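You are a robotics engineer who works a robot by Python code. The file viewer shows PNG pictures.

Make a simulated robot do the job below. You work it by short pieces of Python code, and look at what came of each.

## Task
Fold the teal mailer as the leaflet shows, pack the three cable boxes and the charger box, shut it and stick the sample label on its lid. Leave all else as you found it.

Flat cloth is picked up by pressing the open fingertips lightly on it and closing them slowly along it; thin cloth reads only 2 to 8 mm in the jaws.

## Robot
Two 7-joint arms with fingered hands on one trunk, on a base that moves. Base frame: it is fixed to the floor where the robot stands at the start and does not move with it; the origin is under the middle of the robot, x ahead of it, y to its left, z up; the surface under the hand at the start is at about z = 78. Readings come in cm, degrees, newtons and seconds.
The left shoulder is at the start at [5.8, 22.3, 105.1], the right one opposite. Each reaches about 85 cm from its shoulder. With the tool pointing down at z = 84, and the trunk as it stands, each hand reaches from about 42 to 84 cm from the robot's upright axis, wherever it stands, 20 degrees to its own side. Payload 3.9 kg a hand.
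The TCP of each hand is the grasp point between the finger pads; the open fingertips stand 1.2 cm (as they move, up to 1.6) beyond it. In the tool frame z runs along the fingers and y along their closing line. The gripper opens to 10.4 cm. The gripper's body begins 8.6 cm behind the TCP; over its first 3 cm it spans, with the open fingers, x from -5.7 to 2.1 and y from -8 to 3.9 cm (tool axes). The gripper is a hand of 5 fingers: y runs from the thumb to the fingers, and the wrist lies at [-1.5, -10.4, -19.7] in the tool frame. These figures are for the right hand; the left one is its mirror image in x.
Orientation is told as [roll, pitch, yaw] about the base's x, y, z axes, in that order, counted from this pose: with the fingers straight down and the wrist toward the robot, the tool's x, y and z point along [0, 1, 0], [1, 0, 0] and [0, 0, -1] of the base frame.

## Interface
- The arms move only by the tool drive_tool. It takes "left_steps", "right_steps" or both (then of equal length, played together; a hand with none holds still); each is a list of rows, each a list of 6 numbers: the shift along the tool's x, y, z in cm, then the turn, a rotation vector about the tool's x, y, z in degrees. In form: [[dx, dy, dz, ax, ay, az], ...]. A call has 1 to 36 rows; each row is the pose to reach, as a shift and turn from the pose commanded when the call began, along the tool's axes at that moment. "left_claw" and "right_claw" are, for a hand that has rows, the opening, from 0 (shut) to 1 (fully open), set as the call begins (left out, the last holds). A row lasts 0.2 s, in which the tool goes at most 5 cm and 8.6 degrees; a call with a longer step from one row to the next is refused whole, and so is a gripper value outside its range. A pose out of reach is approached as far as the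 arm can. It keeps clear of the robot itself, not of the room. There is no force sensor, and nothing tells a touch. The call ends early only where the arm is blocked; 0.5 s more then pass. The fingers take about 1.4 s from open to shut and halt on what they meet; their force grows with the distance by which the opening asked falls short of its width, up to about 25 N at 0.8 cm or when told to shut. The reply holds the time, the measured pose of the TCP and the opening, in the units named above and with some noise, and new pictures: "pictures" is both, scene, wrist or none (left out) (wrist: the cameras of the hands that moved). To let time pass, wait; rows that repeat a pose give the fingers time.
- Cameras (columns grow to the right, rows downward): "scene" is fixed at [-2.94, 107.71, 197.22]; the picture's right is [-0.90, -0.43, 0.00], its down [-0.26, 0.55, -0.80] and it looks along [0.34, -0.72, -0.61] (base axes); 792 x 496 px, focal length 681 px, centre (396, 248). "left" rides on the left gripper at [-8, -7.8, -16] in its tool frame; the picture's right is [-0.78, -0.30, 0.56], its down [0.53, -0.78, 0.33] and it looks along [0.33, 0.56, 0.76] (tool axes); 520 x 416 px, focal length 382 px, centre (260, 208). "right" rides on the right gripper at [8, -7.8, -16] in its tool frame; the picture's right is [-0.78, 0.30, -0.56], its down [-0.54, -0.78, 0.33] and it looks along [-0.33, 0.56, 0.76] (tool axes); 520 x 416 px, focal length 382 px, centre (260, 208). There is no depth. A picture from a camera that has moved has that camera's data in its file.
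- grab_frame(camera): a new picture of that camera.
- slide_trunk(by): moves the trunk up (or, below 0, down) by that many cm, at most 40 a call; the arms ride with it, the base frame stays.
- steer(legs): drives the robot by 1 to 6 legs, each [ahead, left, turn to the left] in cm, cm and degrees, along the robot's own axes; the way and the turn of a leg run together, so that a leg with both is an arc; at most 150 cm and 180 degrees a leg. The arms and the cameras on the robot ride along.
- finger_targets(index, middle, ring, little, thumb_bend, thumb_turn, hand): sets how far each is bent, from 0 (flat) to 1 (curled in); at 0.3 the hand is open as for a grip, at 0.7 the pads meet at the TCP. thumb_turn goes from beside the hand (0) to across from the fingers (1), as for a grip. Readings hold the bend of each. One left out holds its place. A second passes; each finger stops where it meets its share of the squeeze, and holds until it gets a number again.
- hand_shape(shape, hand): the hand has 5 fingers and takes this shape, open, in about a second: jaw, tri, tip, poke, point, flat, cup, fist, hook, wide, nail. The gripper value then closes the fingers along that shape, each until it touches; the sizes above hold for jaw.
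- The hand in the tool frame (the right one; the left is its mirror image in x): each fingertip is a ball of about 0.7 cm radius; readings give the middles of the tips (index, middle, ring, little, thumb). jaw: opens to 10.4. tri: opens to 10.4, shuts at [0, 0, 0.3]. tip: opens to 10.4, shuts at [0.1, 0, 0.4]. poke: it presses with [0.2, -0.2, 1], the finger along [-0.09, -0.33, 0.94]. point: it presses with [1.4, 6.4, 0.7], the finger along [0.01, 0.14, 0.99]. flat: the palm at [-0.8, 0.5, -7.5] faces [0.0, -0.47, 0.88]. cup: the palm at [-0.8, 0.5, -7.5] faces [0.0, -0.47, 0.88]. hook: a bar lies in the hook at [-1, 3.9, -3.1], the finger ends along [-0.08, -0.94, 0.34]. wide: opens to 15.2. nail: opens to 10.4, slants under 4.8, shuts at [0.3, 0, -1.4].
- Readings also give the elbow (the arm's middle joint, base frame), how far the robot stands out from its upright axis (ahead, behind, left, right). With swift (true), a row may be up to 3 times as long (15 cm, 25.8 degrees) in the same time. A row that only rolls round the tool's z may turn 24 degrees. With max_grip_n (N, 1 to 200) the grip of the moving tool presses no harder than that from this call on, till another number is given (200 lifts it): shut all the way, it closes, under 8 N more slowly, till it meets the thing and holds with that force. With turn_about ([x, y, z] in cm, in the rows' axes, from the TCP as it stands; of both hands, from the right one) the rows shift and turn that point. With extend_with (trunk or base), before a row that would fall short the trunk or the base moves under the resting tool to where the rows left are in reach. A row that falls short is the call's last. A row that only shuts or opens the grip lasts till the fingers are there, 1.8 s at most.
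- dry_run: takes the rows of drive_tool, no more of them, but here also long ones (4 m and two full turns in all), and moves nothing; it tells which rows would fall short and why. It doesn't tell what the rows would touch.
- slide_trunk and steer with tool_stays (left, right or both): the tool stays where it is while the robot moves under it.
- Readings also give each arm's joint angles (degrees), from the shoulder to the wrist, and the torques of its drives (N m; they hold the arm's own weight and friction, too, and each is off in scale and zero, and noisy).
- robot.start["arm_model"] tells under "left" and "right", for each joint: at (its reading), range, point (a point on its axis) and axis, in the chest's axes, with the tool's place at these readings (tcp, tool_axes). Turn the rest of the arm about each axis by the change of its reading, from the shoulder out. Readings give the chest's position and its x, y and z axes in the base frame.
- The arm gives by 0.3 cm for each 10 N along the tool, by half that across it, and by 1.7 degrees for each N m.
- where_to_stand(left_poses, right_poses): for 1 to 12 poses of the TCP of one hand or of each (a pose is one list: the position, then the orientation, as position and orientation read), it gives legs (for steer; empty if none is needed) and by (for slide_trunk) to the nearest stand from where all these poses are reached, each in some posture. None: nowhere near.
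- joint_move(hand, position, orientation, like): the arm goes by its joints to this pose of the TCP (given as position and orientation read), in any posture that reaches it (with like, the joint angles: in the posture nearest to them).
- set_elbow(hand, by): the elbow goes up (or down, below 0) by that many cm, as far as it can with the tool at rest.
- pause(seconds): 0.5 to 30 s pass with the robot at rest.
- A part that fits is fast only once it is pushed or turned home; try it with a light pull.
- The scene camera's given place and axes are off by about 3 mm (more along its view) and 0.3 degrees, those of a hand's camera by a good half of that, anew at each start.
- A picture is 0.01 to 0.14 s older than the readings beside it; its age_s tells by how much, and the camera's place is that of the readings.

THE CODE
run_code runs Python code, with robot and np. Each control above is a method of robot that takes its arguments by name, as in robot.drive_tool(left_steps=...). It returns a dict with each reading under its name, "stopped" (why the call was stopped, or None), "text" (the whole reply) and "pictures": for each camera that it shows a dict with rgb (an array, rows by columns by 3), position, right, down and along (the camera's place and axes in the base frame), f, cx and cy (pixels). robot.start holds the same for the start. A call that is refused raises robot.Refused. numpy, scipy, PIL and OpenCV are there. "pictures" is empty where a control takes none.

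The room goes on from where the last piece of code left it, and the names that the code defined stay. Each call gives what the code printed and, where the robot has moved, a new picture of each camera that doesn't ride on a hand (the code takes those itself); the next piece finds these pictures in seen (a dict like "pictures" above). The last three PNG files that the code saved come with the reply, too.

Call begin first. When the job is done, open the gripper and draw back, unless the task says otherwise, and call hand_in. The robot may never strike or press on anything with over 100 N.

Request:
begin()

```text
The code runs in /workdir/runs/start0.
time: 0.0
left_position: [50.01, -6.0, 102.8]
left_orientation: [0.0, 0.1, -0.1]
left_opening: 10.36
left_shape: jaw
left_bend: [0.3, 0.3, 0.3, 0.3, 0.3, 0.97]
left_fingertips: [[-0.59, 5.73, 0.31], [1.17, 5.87, 0.31], [2.78, 6.02, 0.0], [4.3, 5.64, -1.92], [0.02, -5.89, 0.21]]
left_joint angles: [102.1, 2.4, -60.2, 92.8, 53.1, -114.5, 72.7]
left_joint torques: [15.29, 0.22, 5.86, 0.41, -0.67, 0.22, -0.06]
left_elbow: [38.43, 21.86, 107.55]
right_position: [35.59, -33.88, 103.98]
right_orientation: [0.1, 0.1, 0.0]
right_opening: 10.33
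right_shape: jaw
right_bend: [0.3, 0.3, 0.3, 0.3, 0.3, 0.97]
right_fingertips: [[0.61, 5.71, 0.28], [-1.16, 5.92, 0.41], [-2.81, 5.88, 0.04], [-4.27, 5.62, -1.92], [-0.02, -5.92, 0.24]]
right_joint angles: [40.1, 117.6, -0.8, 131.0, 106.8, -66.6, 38.9]
right_joint torques: [3.57, 8.61, 4.86, -3.06, -0.66, 0.62, 0.04]
right_elbow: [-0.26, -51.14, 119.05]
trunk travel left (down, up): [-17.5, 21.6]
robot x, y, heading: [-0.13, -0.14, 0.1]
stands out: [57.6, 42.4, 28.8, 59.6]
chest position: [1.94, -0.14, 105.59]
chest axes: [[0.9859, 0.0003, -0.1675], [0.0, 1.0, 0.002], [0.1675, -0.002, 0.9859]]
at 0 s; pictures: scene
```

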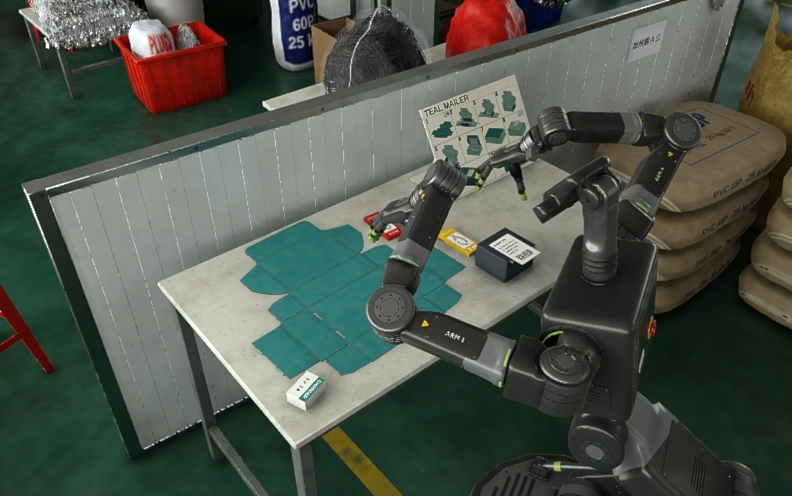

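```python
from PIL import Image
import json, time
print(robot.start.keys())
print(robot.start['arm_model'])
def save(p,name,scale=1,crop=None):
    im=Image.fromarray(np.asarray(p['rgb']).astype(np.uint8))
    if crop: im=im.crop(crop)
    if scale!=1: im=im.resize((int(im.width*scale),int(im.height*scale)),Image.LANCZOS)
    im.save(name)
P={}
for c in ['left','right','scene']:
    r=robot.grab_frame(camera=c)
    P[c]=r['pictures'][c]
    print({k:v for k,v in P[c].items() if k!='rgb'})
save(P['left'],'l.png',2);save(P['right'],'r.png',2);save(P['scene'],'s.png',3,(140,60,600,460))
```

```text
dict_keys(['stopped', 'text', 'time', 'left_position', 'left_orientation', 'left_opening', 'left_shape', 'left_bend', 'left_fingertips', 'left_joint angles', 'left_joint torques', 'left_elbow', 'right_position', 'right_orientation', 'right_opening', 'right_shape', 'right_bend', 'right_fingertips', 'right_joint angles', 'right_joint torques', 'right_elbow', 'trunk travel left (down, up)', 'robot x, y, heading', 'stands out', 'chest position', 'chest axes', 'pictures', 'arm_model'])
{'left': {'at': [102.05, 2.44, -60.24, 92.8, 53.08, -114.5, 72.72], 'range': [[-66.0, 170.0], [-23.0, 147.0], [-147.0, 147.0], [2.0, 144.0], [-164.0, 164.0], [-115.0, 115.0], [-172.0, 172.0]], 'point': [[3.89, 15.56, 0.02], [3.89, 22.51, 0.0], [13.49, 22.93, 2.06], [35.76, 22.18, 7.86], [36.58, 13.78, 13.01], [34.2, -4.05, 22.96], [38.2, -4.06, 19.18]], 'axis': [[-0.0003, -1.0, 0.002], [-0.2098, 0.002, 0.9777], [-0.9769, -0.0426, -0.2095], [0.2026, -0.4977, -0.8434], [0.1159, 0.8674, -0.484], [-0.6558, -0.2991, -0.6932], [-0.7269, 0.0021, 0.6867]], 'slides': [False, False, False, False, False, False, False], 'tcp': [47.79, -5.61, 5.26], 'tool_axes': [[0.0001, 1.0, -0.0031], [0.9859, 0.0005, 0.1672], [0.1672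, -0.003, -0.9859]]}, 'right': {'at': [40.14, 117.63, -0.85, 131.04, 106.77, -66.63, 38.89], 'range': [[-66.0, 170.0], [-23.0, 147.0], [-147.0, 147.0], [2.0, 144.0], [-164.0, 164.0], [-115.0, 115.0], [-172.0, 172.0]], 'point': [[3.88, -15.15, 0.08], [3.88, -22.1, 0.09], [0.93, -30.8, 3.59], [-4.39, -51.11, 13.02], [3.71, -46.87, 16.77], [19.73, -35.01, 21.82], [23.73, -35.02, 18.04]], 'axis': [[-0.0003, -1.0, 0.002], [-0.7639, -0.001, -0.6454], [-0.2996, -0.8852, 0.356], [-0.5603, 0.4652, 0.6853], [0.7792, 0.5767, 0.2455], [0.4307, -0.7772, 0.4588], [0.7271, -0.0023, -0.6865]], 'slides': [False, False, False, False, False, False, False], 'tcp': [33.33, -33.57, 4.12], 'tool_axes': [[0.0005, 1.0, -0.0028], [0.9859, 0.0, 0.1675], [0.1675, -0.0029, -0.9859]]}}
{'position': array([ 42.33, -14.26, 118.96]), 'right': array([-0.2975, -0.7759, -0.5563]), 'down': array([-0.7771,  0.5354, -0.331 ]), 'along': array([ 0.5547,  0.3338, -0.7622]), 'f': 382.1, 'cx': 260.0, 'cy': 208.0, 'age_s': 0.024}
{'position': array([ 27.81, -25.98, 120.04]), 'right': array([ 0.2977, -0.7759,  0.5562]), 'down': array([-0.7771, -0.5354, -0.3308]), 'along': array([ 0.5545, -0.3338, -0.7623]), 'f': 382.1, 'cx': 260.0, 'cy': 208.0, 'age_s': 0.038}
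{'position': array([ -2.94, 107.71, 197.22]), 'right': array([-0.9018, -0.4321,  0.    ]), 'down': array([-0.2619,  0.5465, -0.7955]), 'along': array([ 0.3438, -0.7174, -0.606 ]), 'f': 681.4, 'cx': 396.0, 'cy': 248.0, 'age_s': 0.108}
at 0 s; pictures: l.png, r.png, s.png
```

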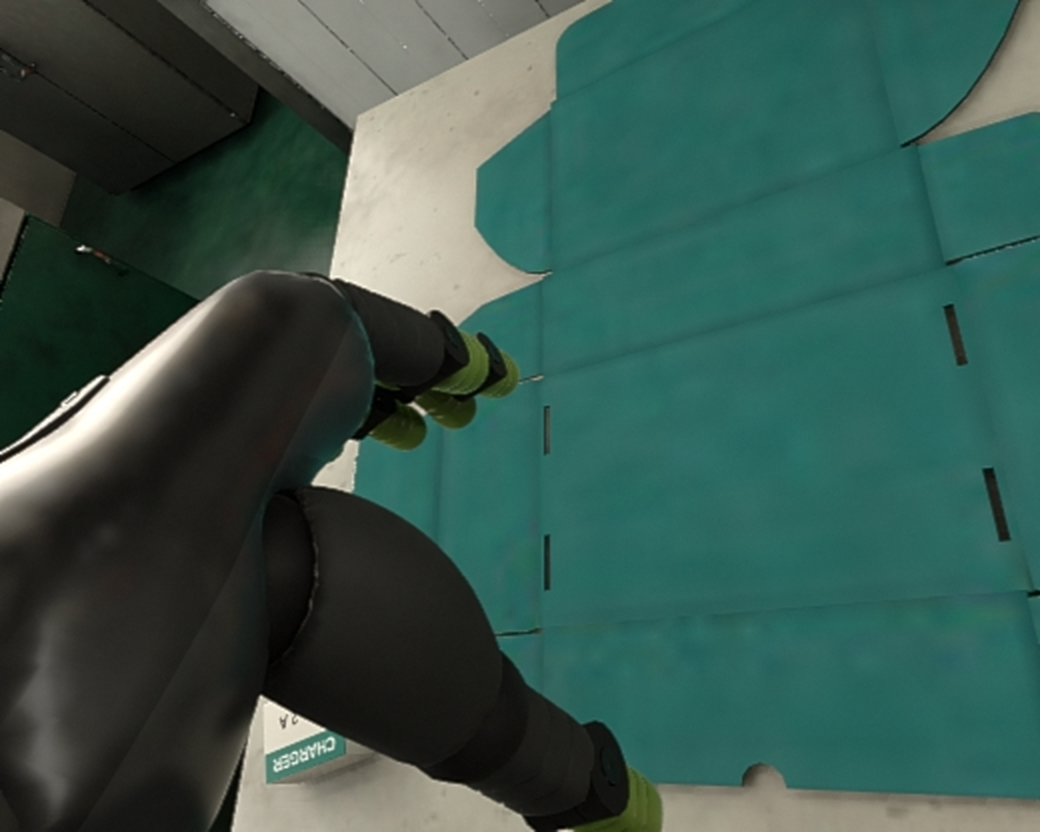

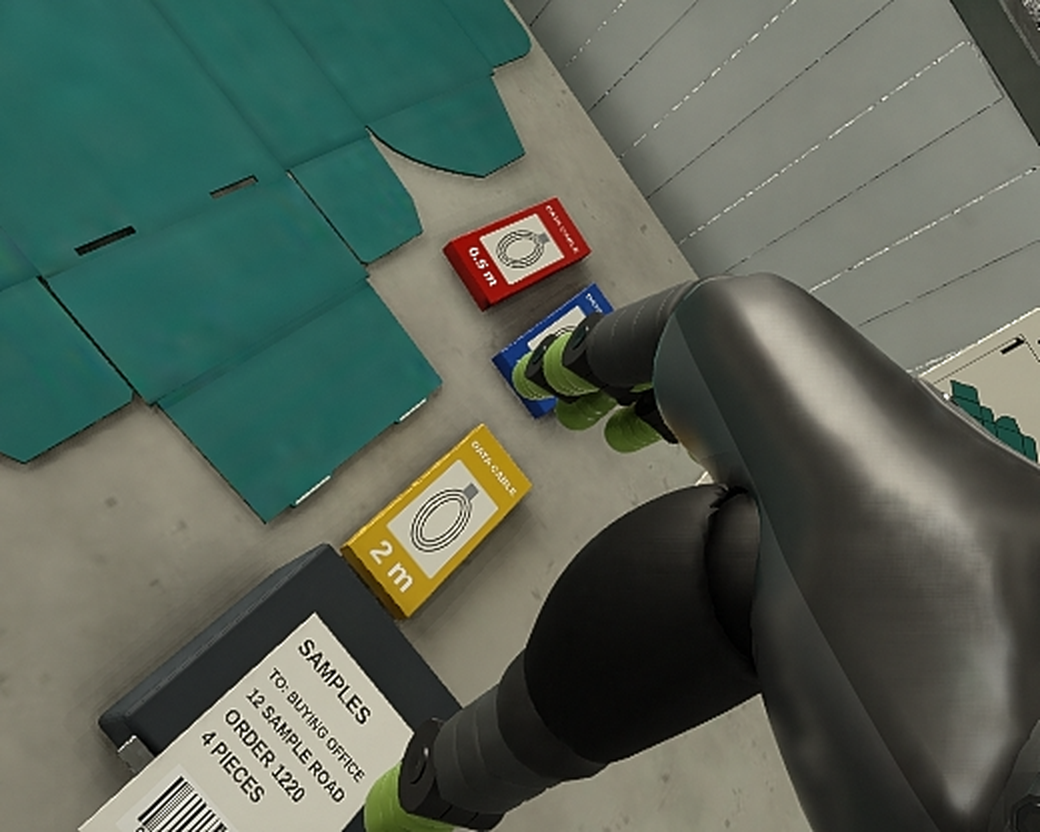

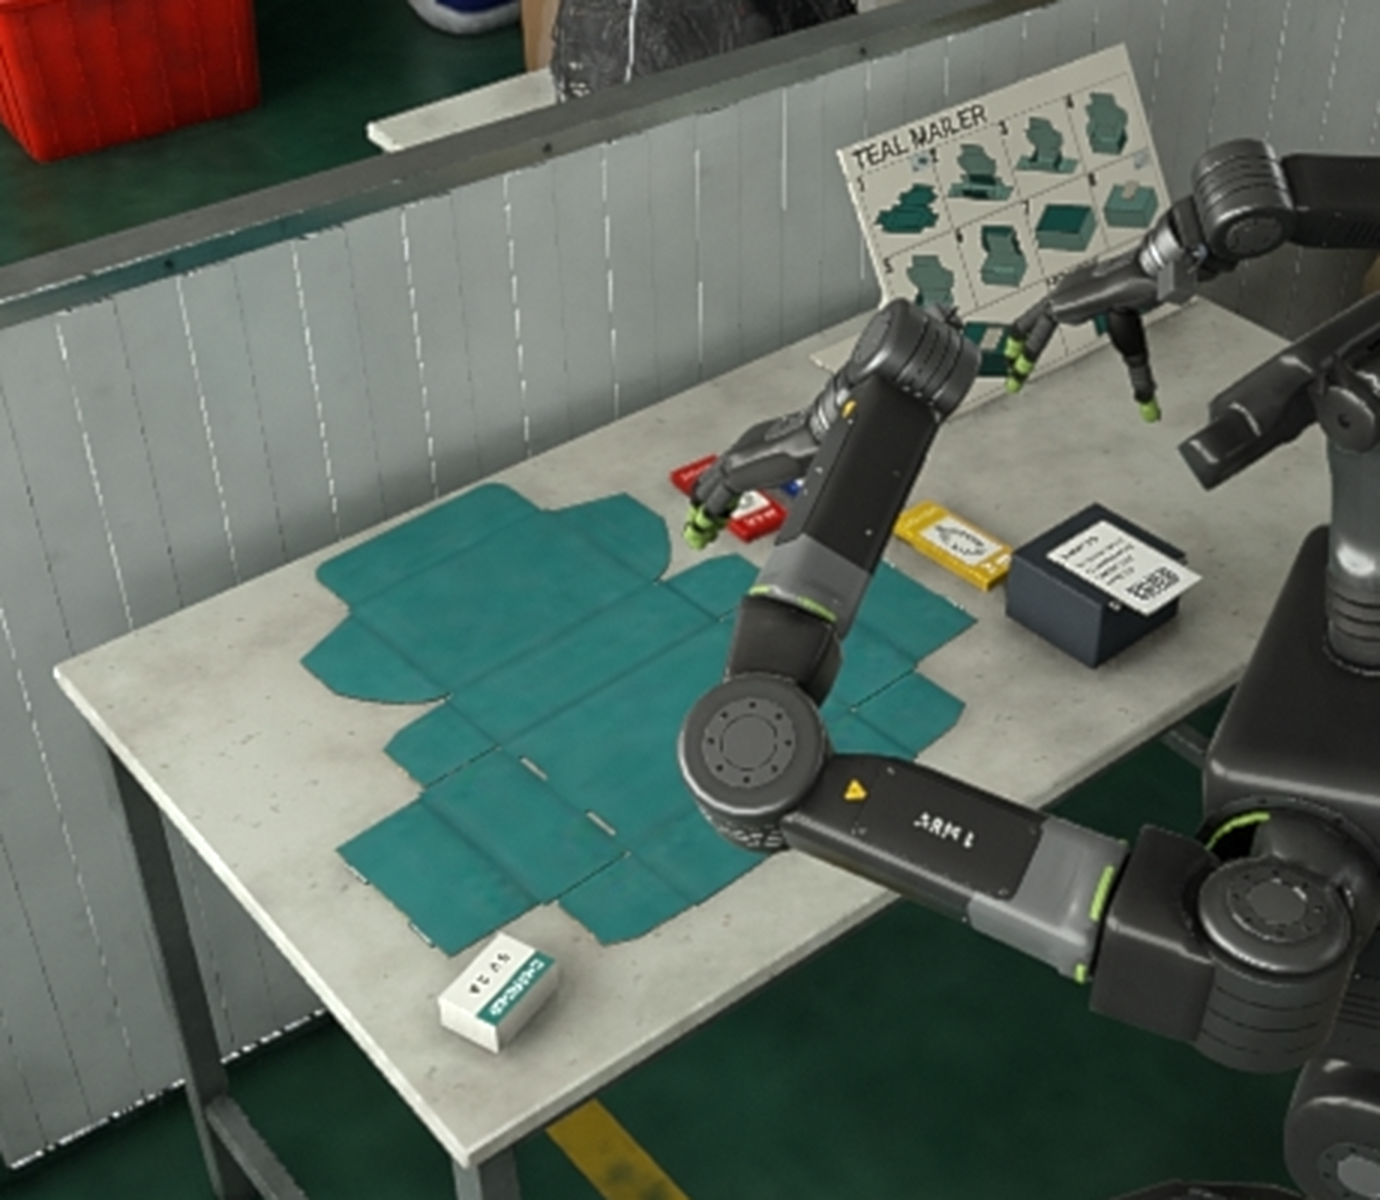

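```python
import cv2
from scipy.spatial.transform import Rotation as Rot, Slerp
np.set_printoptions(precision=2,suppress=True,linewidth=160)
R0=np.array([[0,1,0],[1,0,0],[0,0,-1.]]).T
def o2R(o): return Rot.from_euler('xyz',o,degrees=True).as_matrix()@R0
def R2o(R): return Rot.from_matrix(R@R0.T).as_euler('xyz',degrees=True)
def ray(p,u,v):
    d=np.array(p['along'])+np.array(p['right'])*(u-p['cx'])/p['f']+np.array(p['down'])*(v-p['cy'])/p['f']
    return np.array(p['position'],float),d/np.linalg.norm(d)
def bp(p,u,v,z=78):
    o,d=ray(p,u,v); return o+d*(z-o[2])/d[2]
def proj(p,X):
    X=np.asarray(X,float)-np.array(p['position'])
    a=X@np.array(p['along'])
    return np.stack([p['cx']+p['f']*(X@np.array(p['right']))/a,p['cy']+p['f']*(X@np.array(p['down']))/a],-1)
def tri(obs):
    A=np.zeros((3,3));b=np.zeros(3)
    for p,u,v in obs:
        o,d=ray(p,u,v);M=np.eye(3)-np.outer(d,d);A+=M;b+=M@o
    X=np.linalg.solve(A,b)
    return X,[float(np.linalg.norm(np.cross(X-ray(p,u,v)[0],ray(p,u,v)[1]))) for p,u,v in obs]
def ortho(p,x0,x1,y0,y1,z=78,s=15,grid=5):
    # picture: up = +x, left=+y
    W=int((y1-y0)*s);H=int((x1-x0)*s)
    yy,xx=np.meshgrid(y1-(np.arange(W)+.5)/s,x1-(np.arange(H)+.5)/s)
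    X=np.stack([xx,yy,np.full_like(xx,z)],-1)
    uv=proj(p,X).astype(np.float32)
    im=cv2.remap(np.asarray(p['rgb']).astype(np.uint8),uv[...,0]-.5,uv[...,1]-.5,cv2.INTER_CUBIC)
    if grid:
        ov=im.copy()
        for x in np.arange(np.ceil(x0/grid)*grid,x1,grid):
            r=int((x1-x)*s);cv2.line(ov,(0,r),(W,r),(255,255,0),1)
        for y in np.arange(np.ceil(y0/grid)*grid,y1,grid):
            c=int((y1-y)*s);cv2.line(ov,(c,0),(c,H),(255,255,0),1)
        im=cv2.addWeighted(im,.7,ov,.3,0)
        for x in np.arange(np.ceil(x0/grid)*grid,x1,grid):
            r=int((x1-x)*s);cv2.putText(im,'%g'%x,(2,r-2),0,.45,(255,0,255),1)
        for y in np.arange(np.ceil(y0/grid)*grid,y1,grid):
            c=int((y1-y)*s);cv2.putText(im,'%g'%y,(c+2,12),0,.45,(255,0,255),1)
    return im
def sv(im,name): Image.fromarray(im).save(name)
sv(ortho(P['scene'],20,100,-70,50,s=11),'a.png')
sv(ortho(P['left'],25,95,-40,45,s=14),'b.png')
sv(ortho(P['right'],20,90,-55,20,s=14),'c.png')
```

```text
at 0 s; pictures: a.png, b.png, c.png
```

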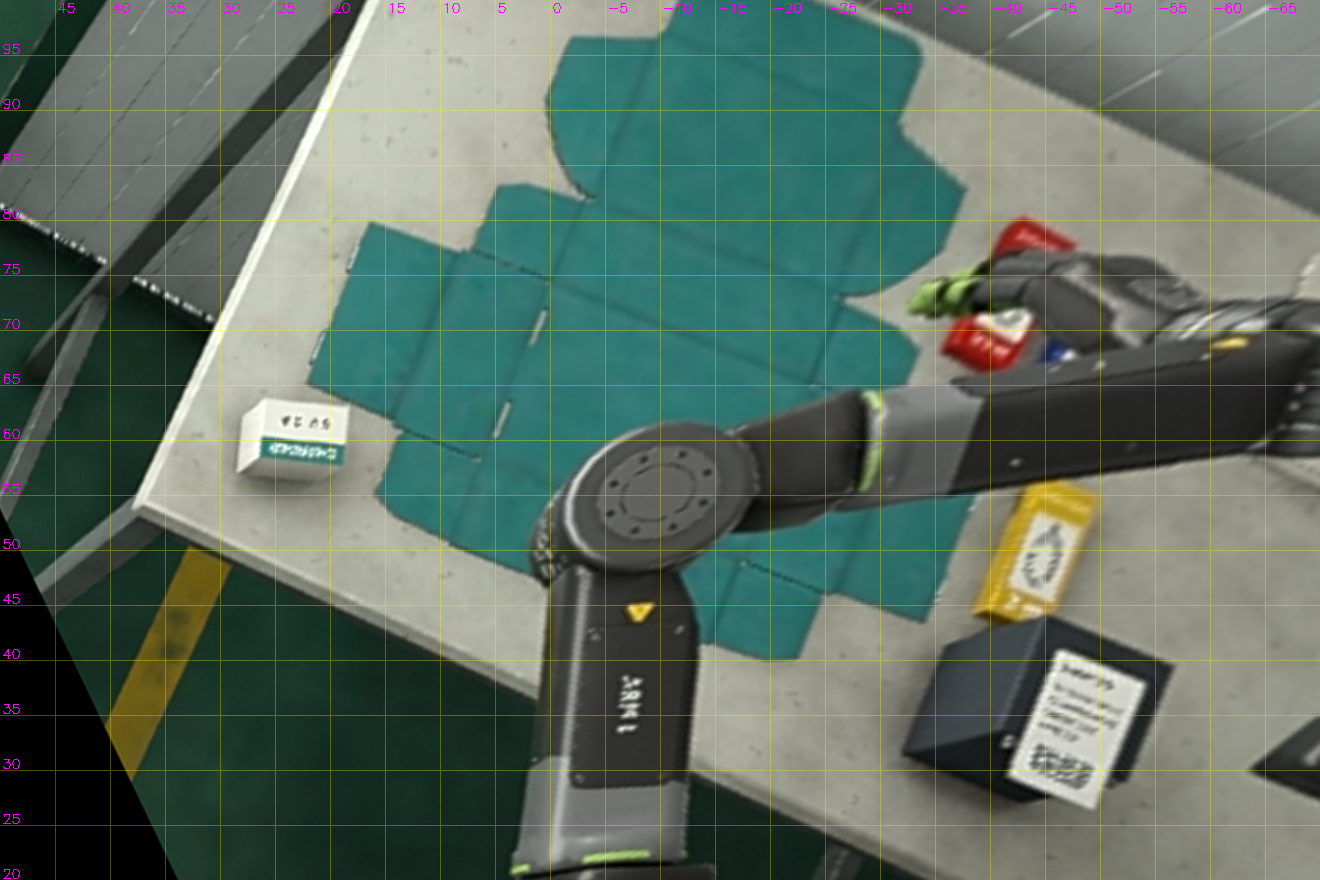

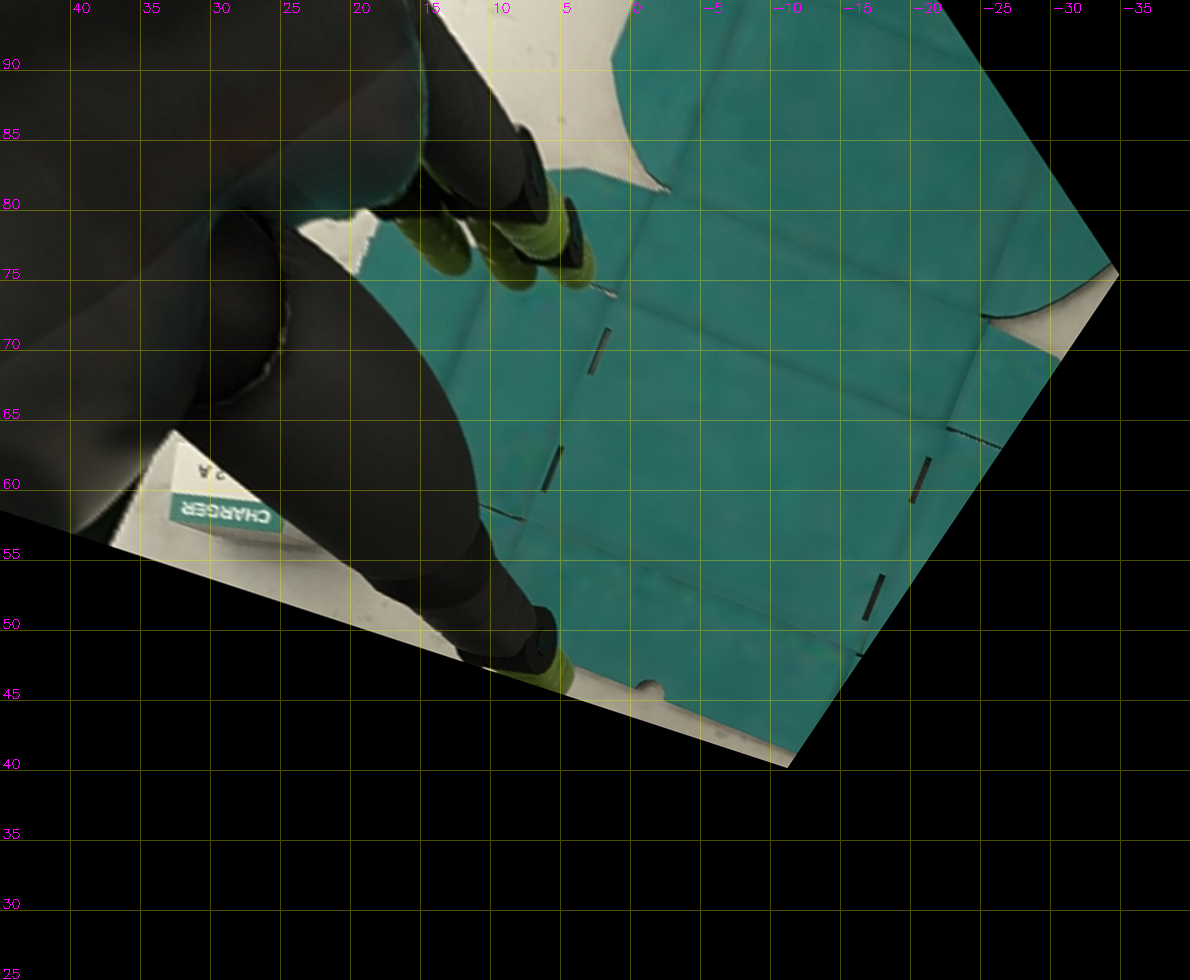

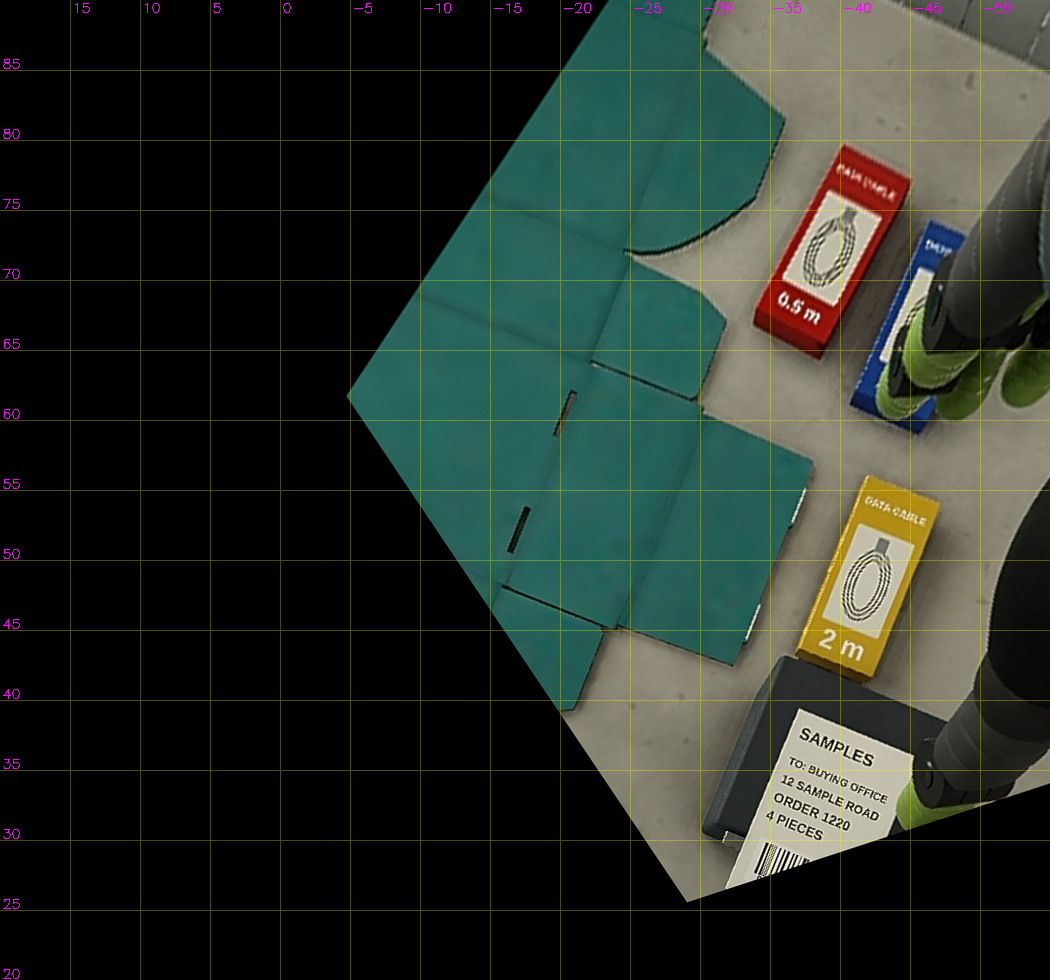

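```python
S=P['scene']
print(bp(S,535,163),bp(S,445,200),bp(S,158,282),bp(S,295,447),bp(S,540,160))
ST={'last':robot.start}
CMD={}
def upd(r):
    ST['last']=r; return r
def meas(h,r=None):
    r=r or ST['last']; return np.array(r[h+'_position'],float),o2R(r[h+'_orientation'])
def sync(h=None):
    for k in ([h] if h else ['left','right']): CMD[k]=meas(k)
sync()
def brief(r=None,hs=('left','right')):
    r=r or ST['last']
    s='t=%.1f '%r['time']+('STOP:%s '%r['stopped'] if r.get('stopped') else '')
    for h in hs:
        p,R=meas(h,r)
        s+='\n %s p=%s o=%s op=%.2f err=%s aerr=%.1f j=%s el=%s'%(h[0],p,np.array(r[h+'_orientation']),r[h+'_opening'],p-CMD[h][0],np.degrees(Rot.from_matrix(CMD[h][1].T@R).magnitude()),np.round(r[h+'_joint angles']).astype(int),np.round(r[h+'_elbow']).astype(int))
    print(s)
def interp(p0,Ra,p1,Rb,n):
    sl=Slerp([0,1],Rot.from_matrix([Ra,Rb]))
    return [(p0+(p1-p0)*k/n,sl(k/n).as_matrix()) for k in range(1,n+1)]
def nsteps(p0,Ra,p1,Rb,v,w):
    return max(1,int(np.ceil(np.linalg.norm(p1-p0)/v)),int(np.ceil(np.degrees(Rot.from_matrix(Ra.T@Rb).magnitude())/w)))
def rows(h,poses):
    p0,Ra=CMD[h]
    return [[float(x) for x in list(Ra.T@(p-p0))+list(Rot.from_matrix(Ra.T@R).as_rotvec(degrees=True))] for p,R in poses]
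def play(L=None,Rr=None,lc=None,rc=None,**kw):
    n=len(L or Rr); r=None
    for i in range(0,n,36):
        a=dict(kw)
        if L: a['left_steps']=rows('left',L[i:i+36])
        if Rr: a['right_steps']=rows('right',Rr[i:i+36])
        if i==0 and lc is not None: a['left_claw']=lc
        if i==0 and rc is not None: a['right_claw']=rc
        r=upd(robot.drive_tool(**a))
        if L: CMD['left']=L[i:i+36][-1]
        if Rr: CMD['right']=Rr[i:i+36][-1]
        if r['stopped']:
            print('STOPPED',r['stopped']); print(r['text'][:600])
            if L: sync('left')
            if Rr: sync('right')
            break
    return r
def dense(h,wps,v=3,w=6):
    out=[];p0,Ra=CMD[h]
    for p,R in wps:
        p=np.array(p,float); R=Ra if R is None else R
        out+=interp(p0,Ra,p,R,nsteps(p0,Ra,p,R,v,w));p0,Ra=p,R
    return out
def go(h,wps,v=3,w=6,claw=None,**kw):
    d=dense(h,wps,v,w)
    return play(L=d,lc=claw,**kw) if h=='left' else play(Rr=d,rc=claw,**kw)
def go2(wl,wr,v=3,w=6,lc=None,rc=None,**kw):
    L=[];Rr=[];a=CMD['left'];b=CMD['right']
    for (p,R),(q,Q) in zip(wl,wr):
        p=np.array(p,float);q=np.array(q,float);R=a[1] if R is None else R;Q=b[1] if Q is None else Q
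        n=max(nsteps(*a,p,R,v,w),nsteps(*b,q,Q,v,w))
        L+=interp(*a,p,R,n);Rr+=interp(*b,q,Q,n);a=(p,R);b=(q,Q)
    return play(L,Rr,lc,rc,**kw)
def dry(h,wps):
    r=robot.dry_run(**{h+'_steps':rows(h,[(np.array(p,float),R) for p,R in wps])})
    return r['text']
def shot(c):
    r=robot.grab_frame(camera=c);P[c]=r['pictures'][c];return P[c]
print(r.keys())
print(dry('right',[((35,-50,104),o2R([0,-30,-30]))]))
```

```text
[ 42.35 -97.84  78.  ] [ 61.53 -62.89  78.  ] [116.28   8.15  78.  ] [54.08 37.49 78.  ] [  41.37 -100.59   78.  ]
dict_keys(['stopped', 'text', 'taken', 'pictures'])
every row is in reach
right fingertips at the last pose, as now bent (base frame): [[39.7, -52.0, 106.8], [39.0, -53.6, 106.7], [37.9, -55.0, 107.1], [36.2, -55.7, 108.6], [30.6, -47.5, 101.0]]
at 0 s; pictures: scene
```

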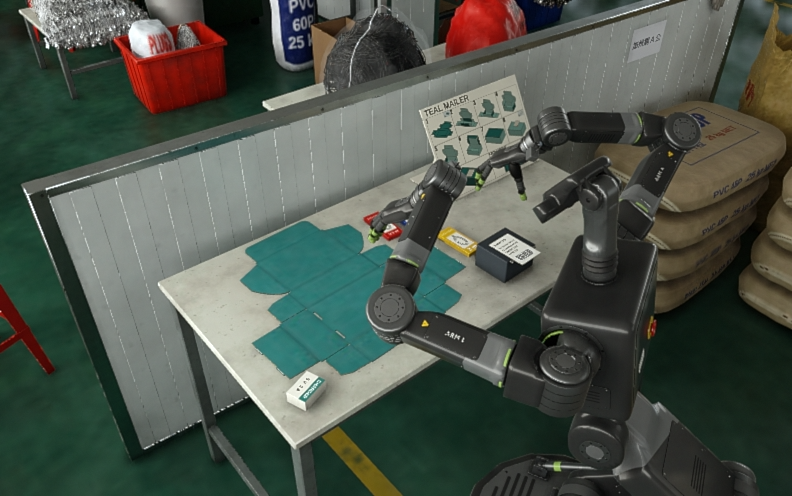

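```python
CAM={'right':(np.array([8,-7.8,-16.]),np.array([[-0.7759,0.2977,-0.5562],[-0.5354,-0.7771,0.3308],[-0.3338,0.5545,0.7623]])),
     'left':(np.array([-8,-7.8,-16.]),np.array([[-0.7759,-0.2975,0.5563],[0.5354,-0.7771,0.331],[0.3338,0.5547,0.7622]]))}
def vcam(h,p,R):
    c,A=CAM[h];return dict(position=np.array(p)+R@c,right=R@A[0],down=R@A[1],along=R@A[2],f=382.1,cx=260,cy=208)
LF=np.array([[61.5,-63,78],[42.3,-98,78],[70,-67,105],[51,-102,105]])
for p,o in [((36,-72,100),[0,-15,-15]),((34,-68,98),[0,-20,-20]),((34,-68,98),[-15,-20,-20]),((32,-68,100),[15,-20,-20])]:
    print(proj(vcam('right',p,o2R(o)),LF).ravel(), dry('right',[(p,o2R(o))])[:100])
```

```text
[ 61.82 137.25 307.71 354.93 223.29 -92.47 496.92 203.79] every row is in reach
right fingertips at the last pose, as now bent (base frame): [[41.6, -72.9, 10
[ 71.55 143.61 321.56 335.66 226.33 -82.02 483.13 178.28] every row is in reach
right fingertips at the last pose, as now bent (base frame): [[39.3, -69.3, 99
[  18.49   84.05  256.95  316.84  238.67 -125.63  425.27  191.07] every row is in reach
right fingertips at the last pose, as now bent (base frame): [[39.4, -69.4, 99
[121.58 189.53 377.79 342.86 216.3  -25.88 519.77 155.77] every row is in reach
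right fingertips at the last pose, as now bent (base frame): [[37.3, -69.3, 10
at 0 s; pictures: scene
```

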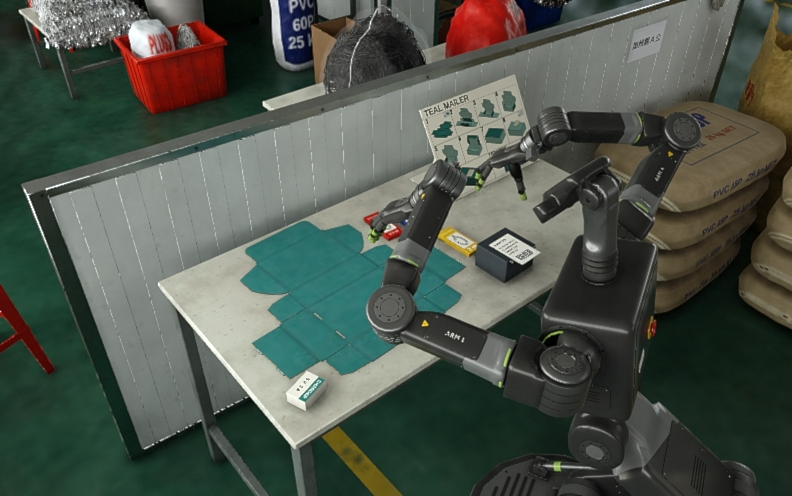

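```python
go('right',[((34,-55,106),o2R([0,-15,-15])),((36,-74,104),o2R([0,-25,-20]))]);brief()
upd(robot.hand_shape(shape='fist',hand='right'))
p=shot('right');save(p,'r.png',2.5)
```

```text
t=4.2 
 l p=[ 50.01  -6.01 102.8 ] o=[ 0.   0.1 -0.1] op=10.36 err=[ 0.   -0.01  0.  ] aerr=0.0 j=[ 102    3  -60   93   53 -114   73] el=[ 38  22 108]
 r p=[ 35.87 -74.22 104.11] o=[  0.  -25.  -20.1] op=10.33 err=[-0.13 -0.22  0.11] aerr=0.1 j=[ 84 115 -60  82 107 -45 -14] el=[ -5 -53 109]
at 6 s; pictures: scene, r.png
```

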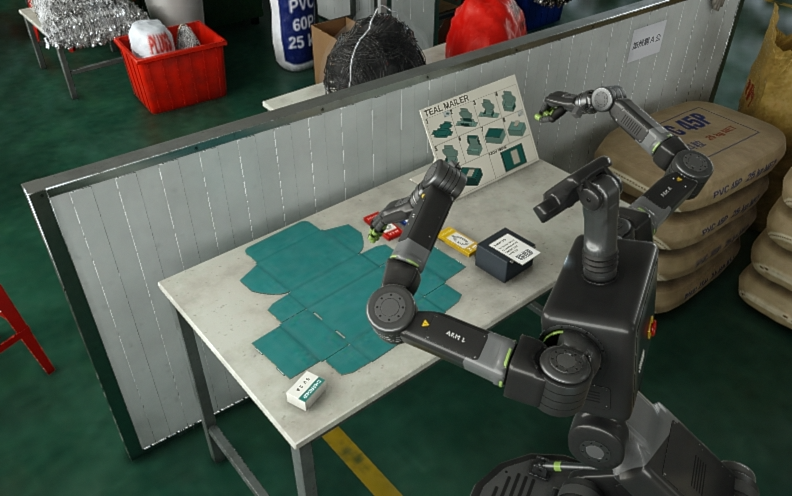

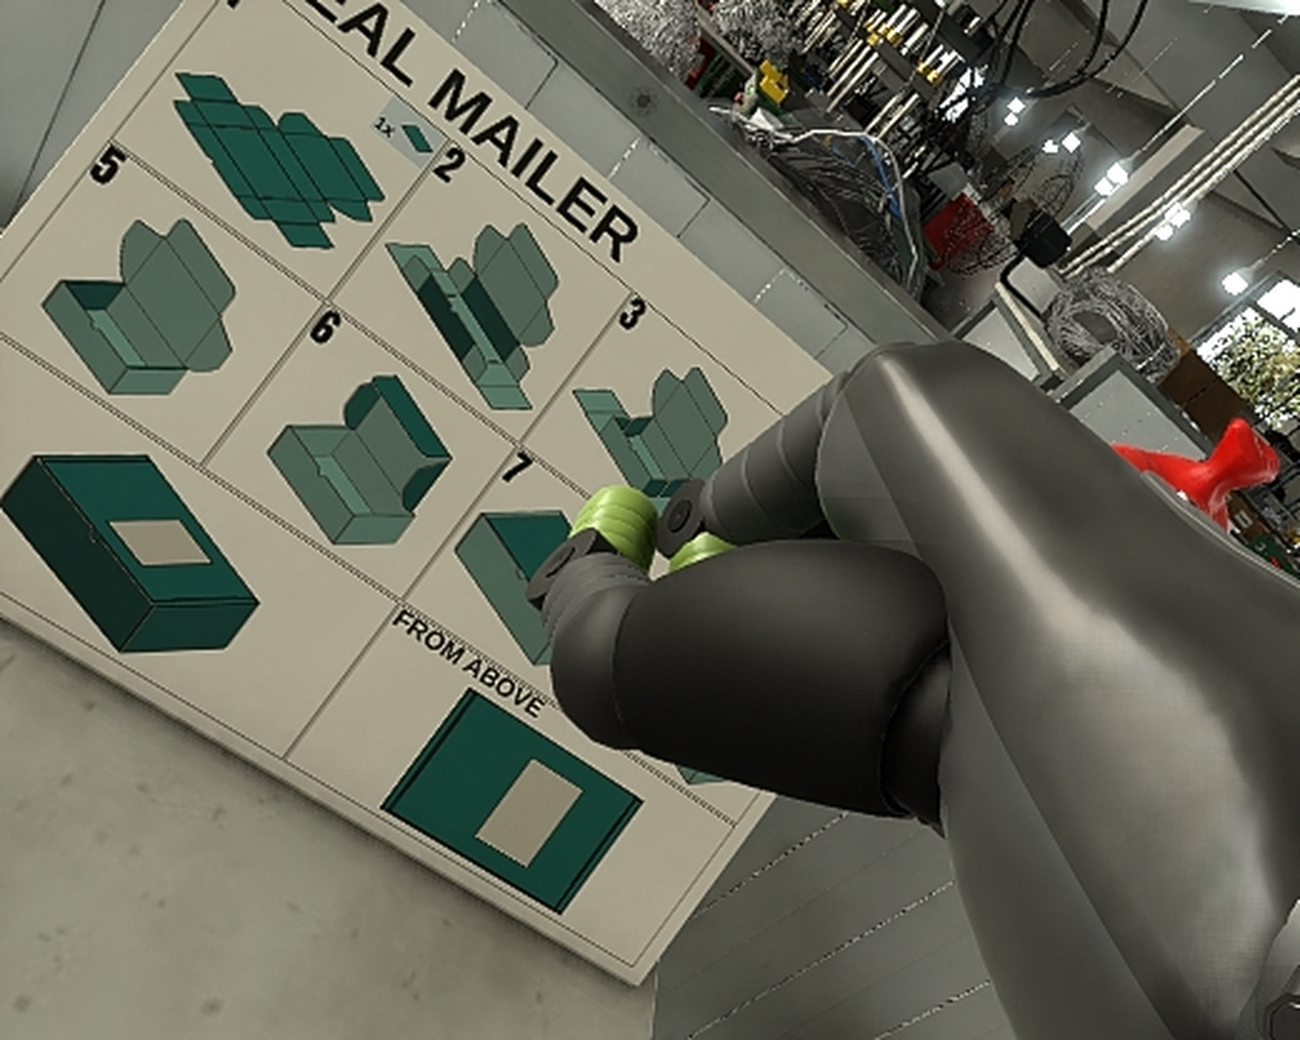

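```python
LP1=P['right']
for nm,(u,v),(a,b) in [('br',(640/2.5,985/2.5),(538.5,160))]:
    print(tri([(LP1,u,v),(seen['scene'],a,b)]))
print(tri([(LP1,288/2.5,760/2.5),(seen['scene'],495,177)]))
upd(robot.hand_shape(shape='flat',hand='right'))
go('right',[((30,-84,102),o2R([0,-25,-25]))]);brief()
LP2=shot('right');save(LP2,'r.png',2.5)
```

```text
(array([ 40.48, -95.83,  80.41]), [0.4262886060972875, 0.42628860609728425])
(array([ 49.9 , -78.36,  80.47]), [0.6980697470352756, 0.6980697470352847])
t=8.2 
 l p=[ 49.97  -5.95 102.82] o=[ 0.   0.1 -0.1] op=10.36 err=[-0.04  0.05  0.02] aerr=0.0 j=[ 102    3  -60   93   53 -115   73] el=[ 38  22 107]
 r p=[ 29.88 -84.05 102.15] o=[  0.3 -25.1 -24.8] op=0.01 err=[-0.12 -0.05  0.15] aerr=0.4 j=[ 90 110 -64  59 114 -51 -34] el=[ -4 -54 108]
at 8 s; pictures: scene, r.png
```

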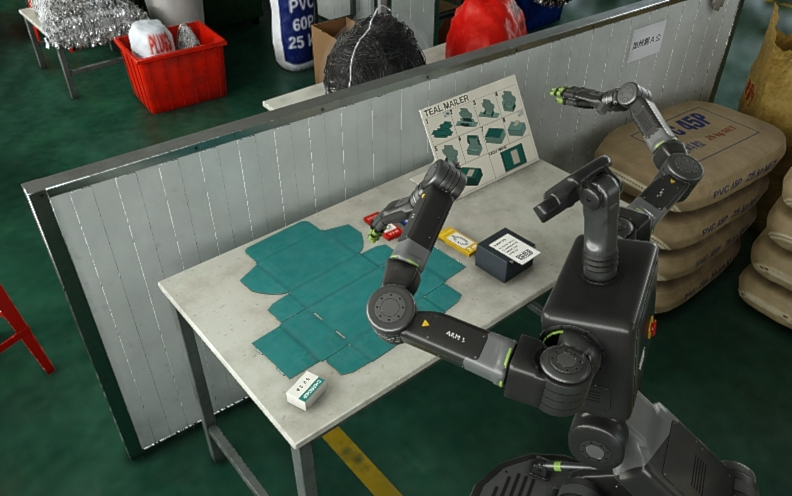

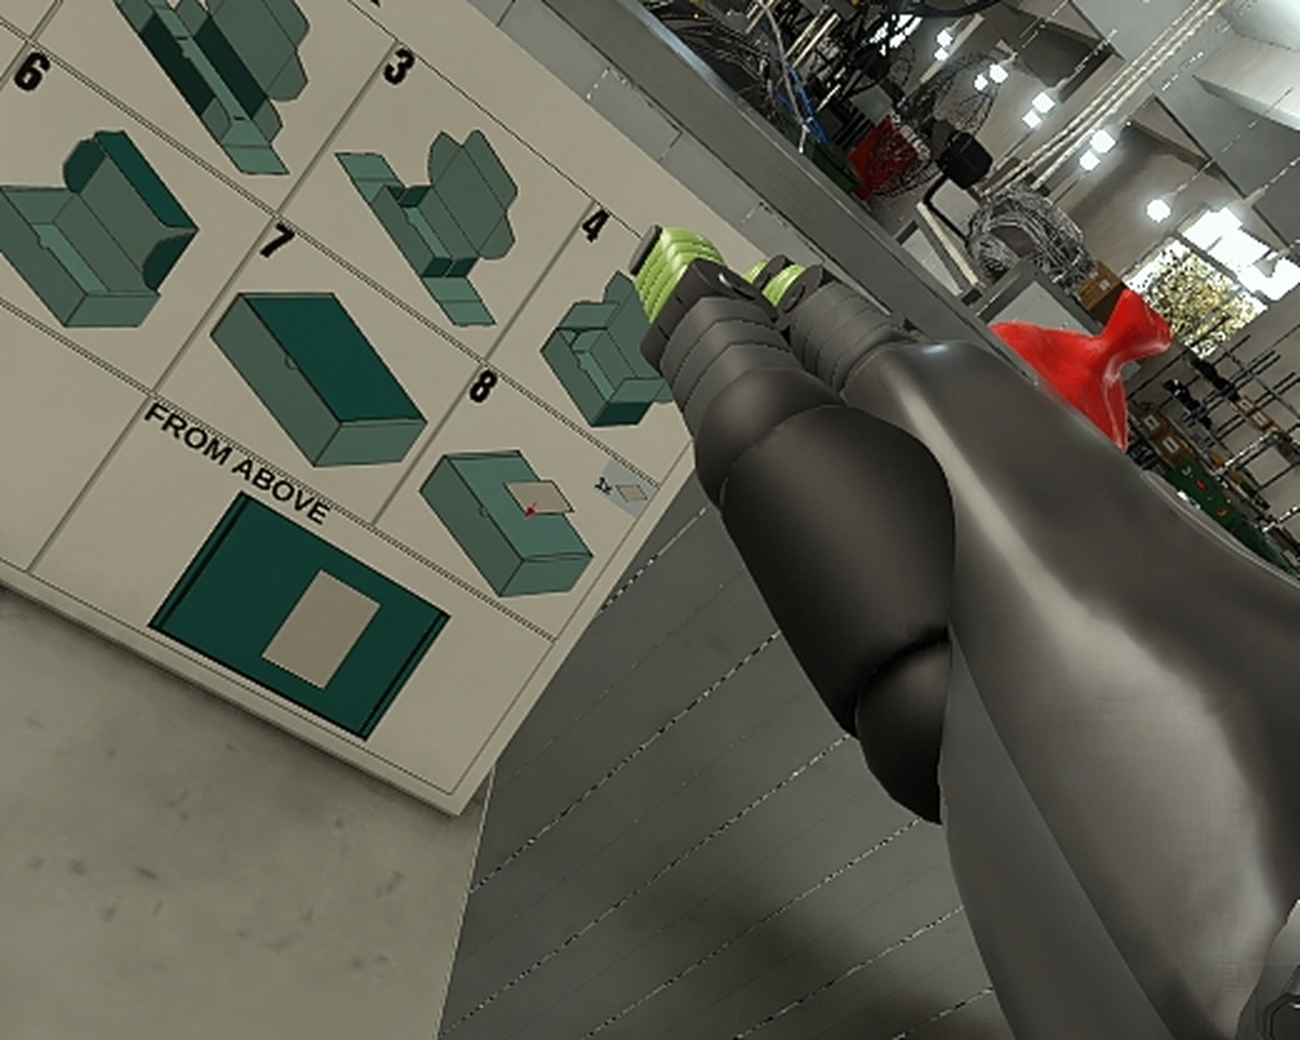

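```python
upd(robot.hand_shape(shape='fist',hand='right'))
go('right',[((36,-86,106),o2R([0,-25,-25]))]);brief()
LP3=shot('right')
def T(a,b): return tri([(LP1,a[0]/2.5,a[1]/2.5),(LP2,b[0]/2.5,b[1]/2.5)])
pts=[T((640,985),(458,815)),T((288,760),(33,571)),T((633,291),(399,38)),T((520,441),(278,211)),T((736,826),(556,640))]
for q in pts: print(q)
A=np.array([q[0] for q in pts]);c=A.mean(0);n=np.linalg.svd(A-c)[2][2]; n*=np.sign(n[2]);print(c,n)
ex=np.cross([0,0,1],n);ex/=np.linalg.norm(ex); ey=np.cross(n,ex); print(ex,ey)
def planeview(p,c,ex,ey,a0,a1,b0,b1,s):
    aa,bb=np.meshgrid(a0+(np.arange(int((a1-a0)*s))+.5)/s,b1-(np.arange(int((b1-b0)*s))+.5)/s)
    X=c+aa[...,None]*ex+bb[...,None]*ey
    uv=proj(p,X).astype(np.float32)
    return cv2.remap(np.asarray(p['rgb']).astype(np.uint8),uv[...,0]-.5,uv[...,1]-.5,cv2.INTER_LANCZOS4)
LC,Lex,Ley=c,ex,ey
sv(planeview(LP1,c,ex,ey,-29,15,-13,23,34),'a.png')
sv(planeview(LP2,c,ex,ey,-18,15,-13,23,34),'b.png')
sv(planeview(LP3,c,ex,ey,-18,15,-5,23,45),'c.png')
```

```text
t=11.1 
 l p=[ 50.01  -5.97 102.8 ] o=[ 0.   0.1 -0.1] op=10.36 err=[0.   0.03 0.  ] aerr=0.0 j=[ 102    3  -60   93   53 -115   73] el=[ 38  22 107]
 r p=[ 36.02 -85.95 106.08] o=[ -0.2 -25.1 -25. ] op=9.57 err=[0.02 0.05 0.08] aerr=0.2 j=[ 84  91 -28  41  86 -65 -34] el=[  7 -55 106]
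(array([ 40.81, -97.58,  78.31]), [0.07752935130426775, 0.07752935130425756])
(array([ 49.99, -78.7 ,  79.1 ]), [0.008497750556976252, 0.008497750556988018])
(array([ 62.19, -84.2 , 101.74]), [0.04597445815385127, 0.045974458153835496])
(array([ 58.37, -82.39,  94.19]), [0.008494485547663506, 0.008494485547690778])
(array([ 45.55, -98.89,  86.39]), [0.016680178075602355, 0.01668017807562491])
[ 51.38 -88.35  87.94] [-0.78  0.36  0.51]
[-0.42 -0.91  0.  ] [ 0.46 -0.21  0.86]
at 11 s; pictures: scene, a.png, b.png, c.png
```

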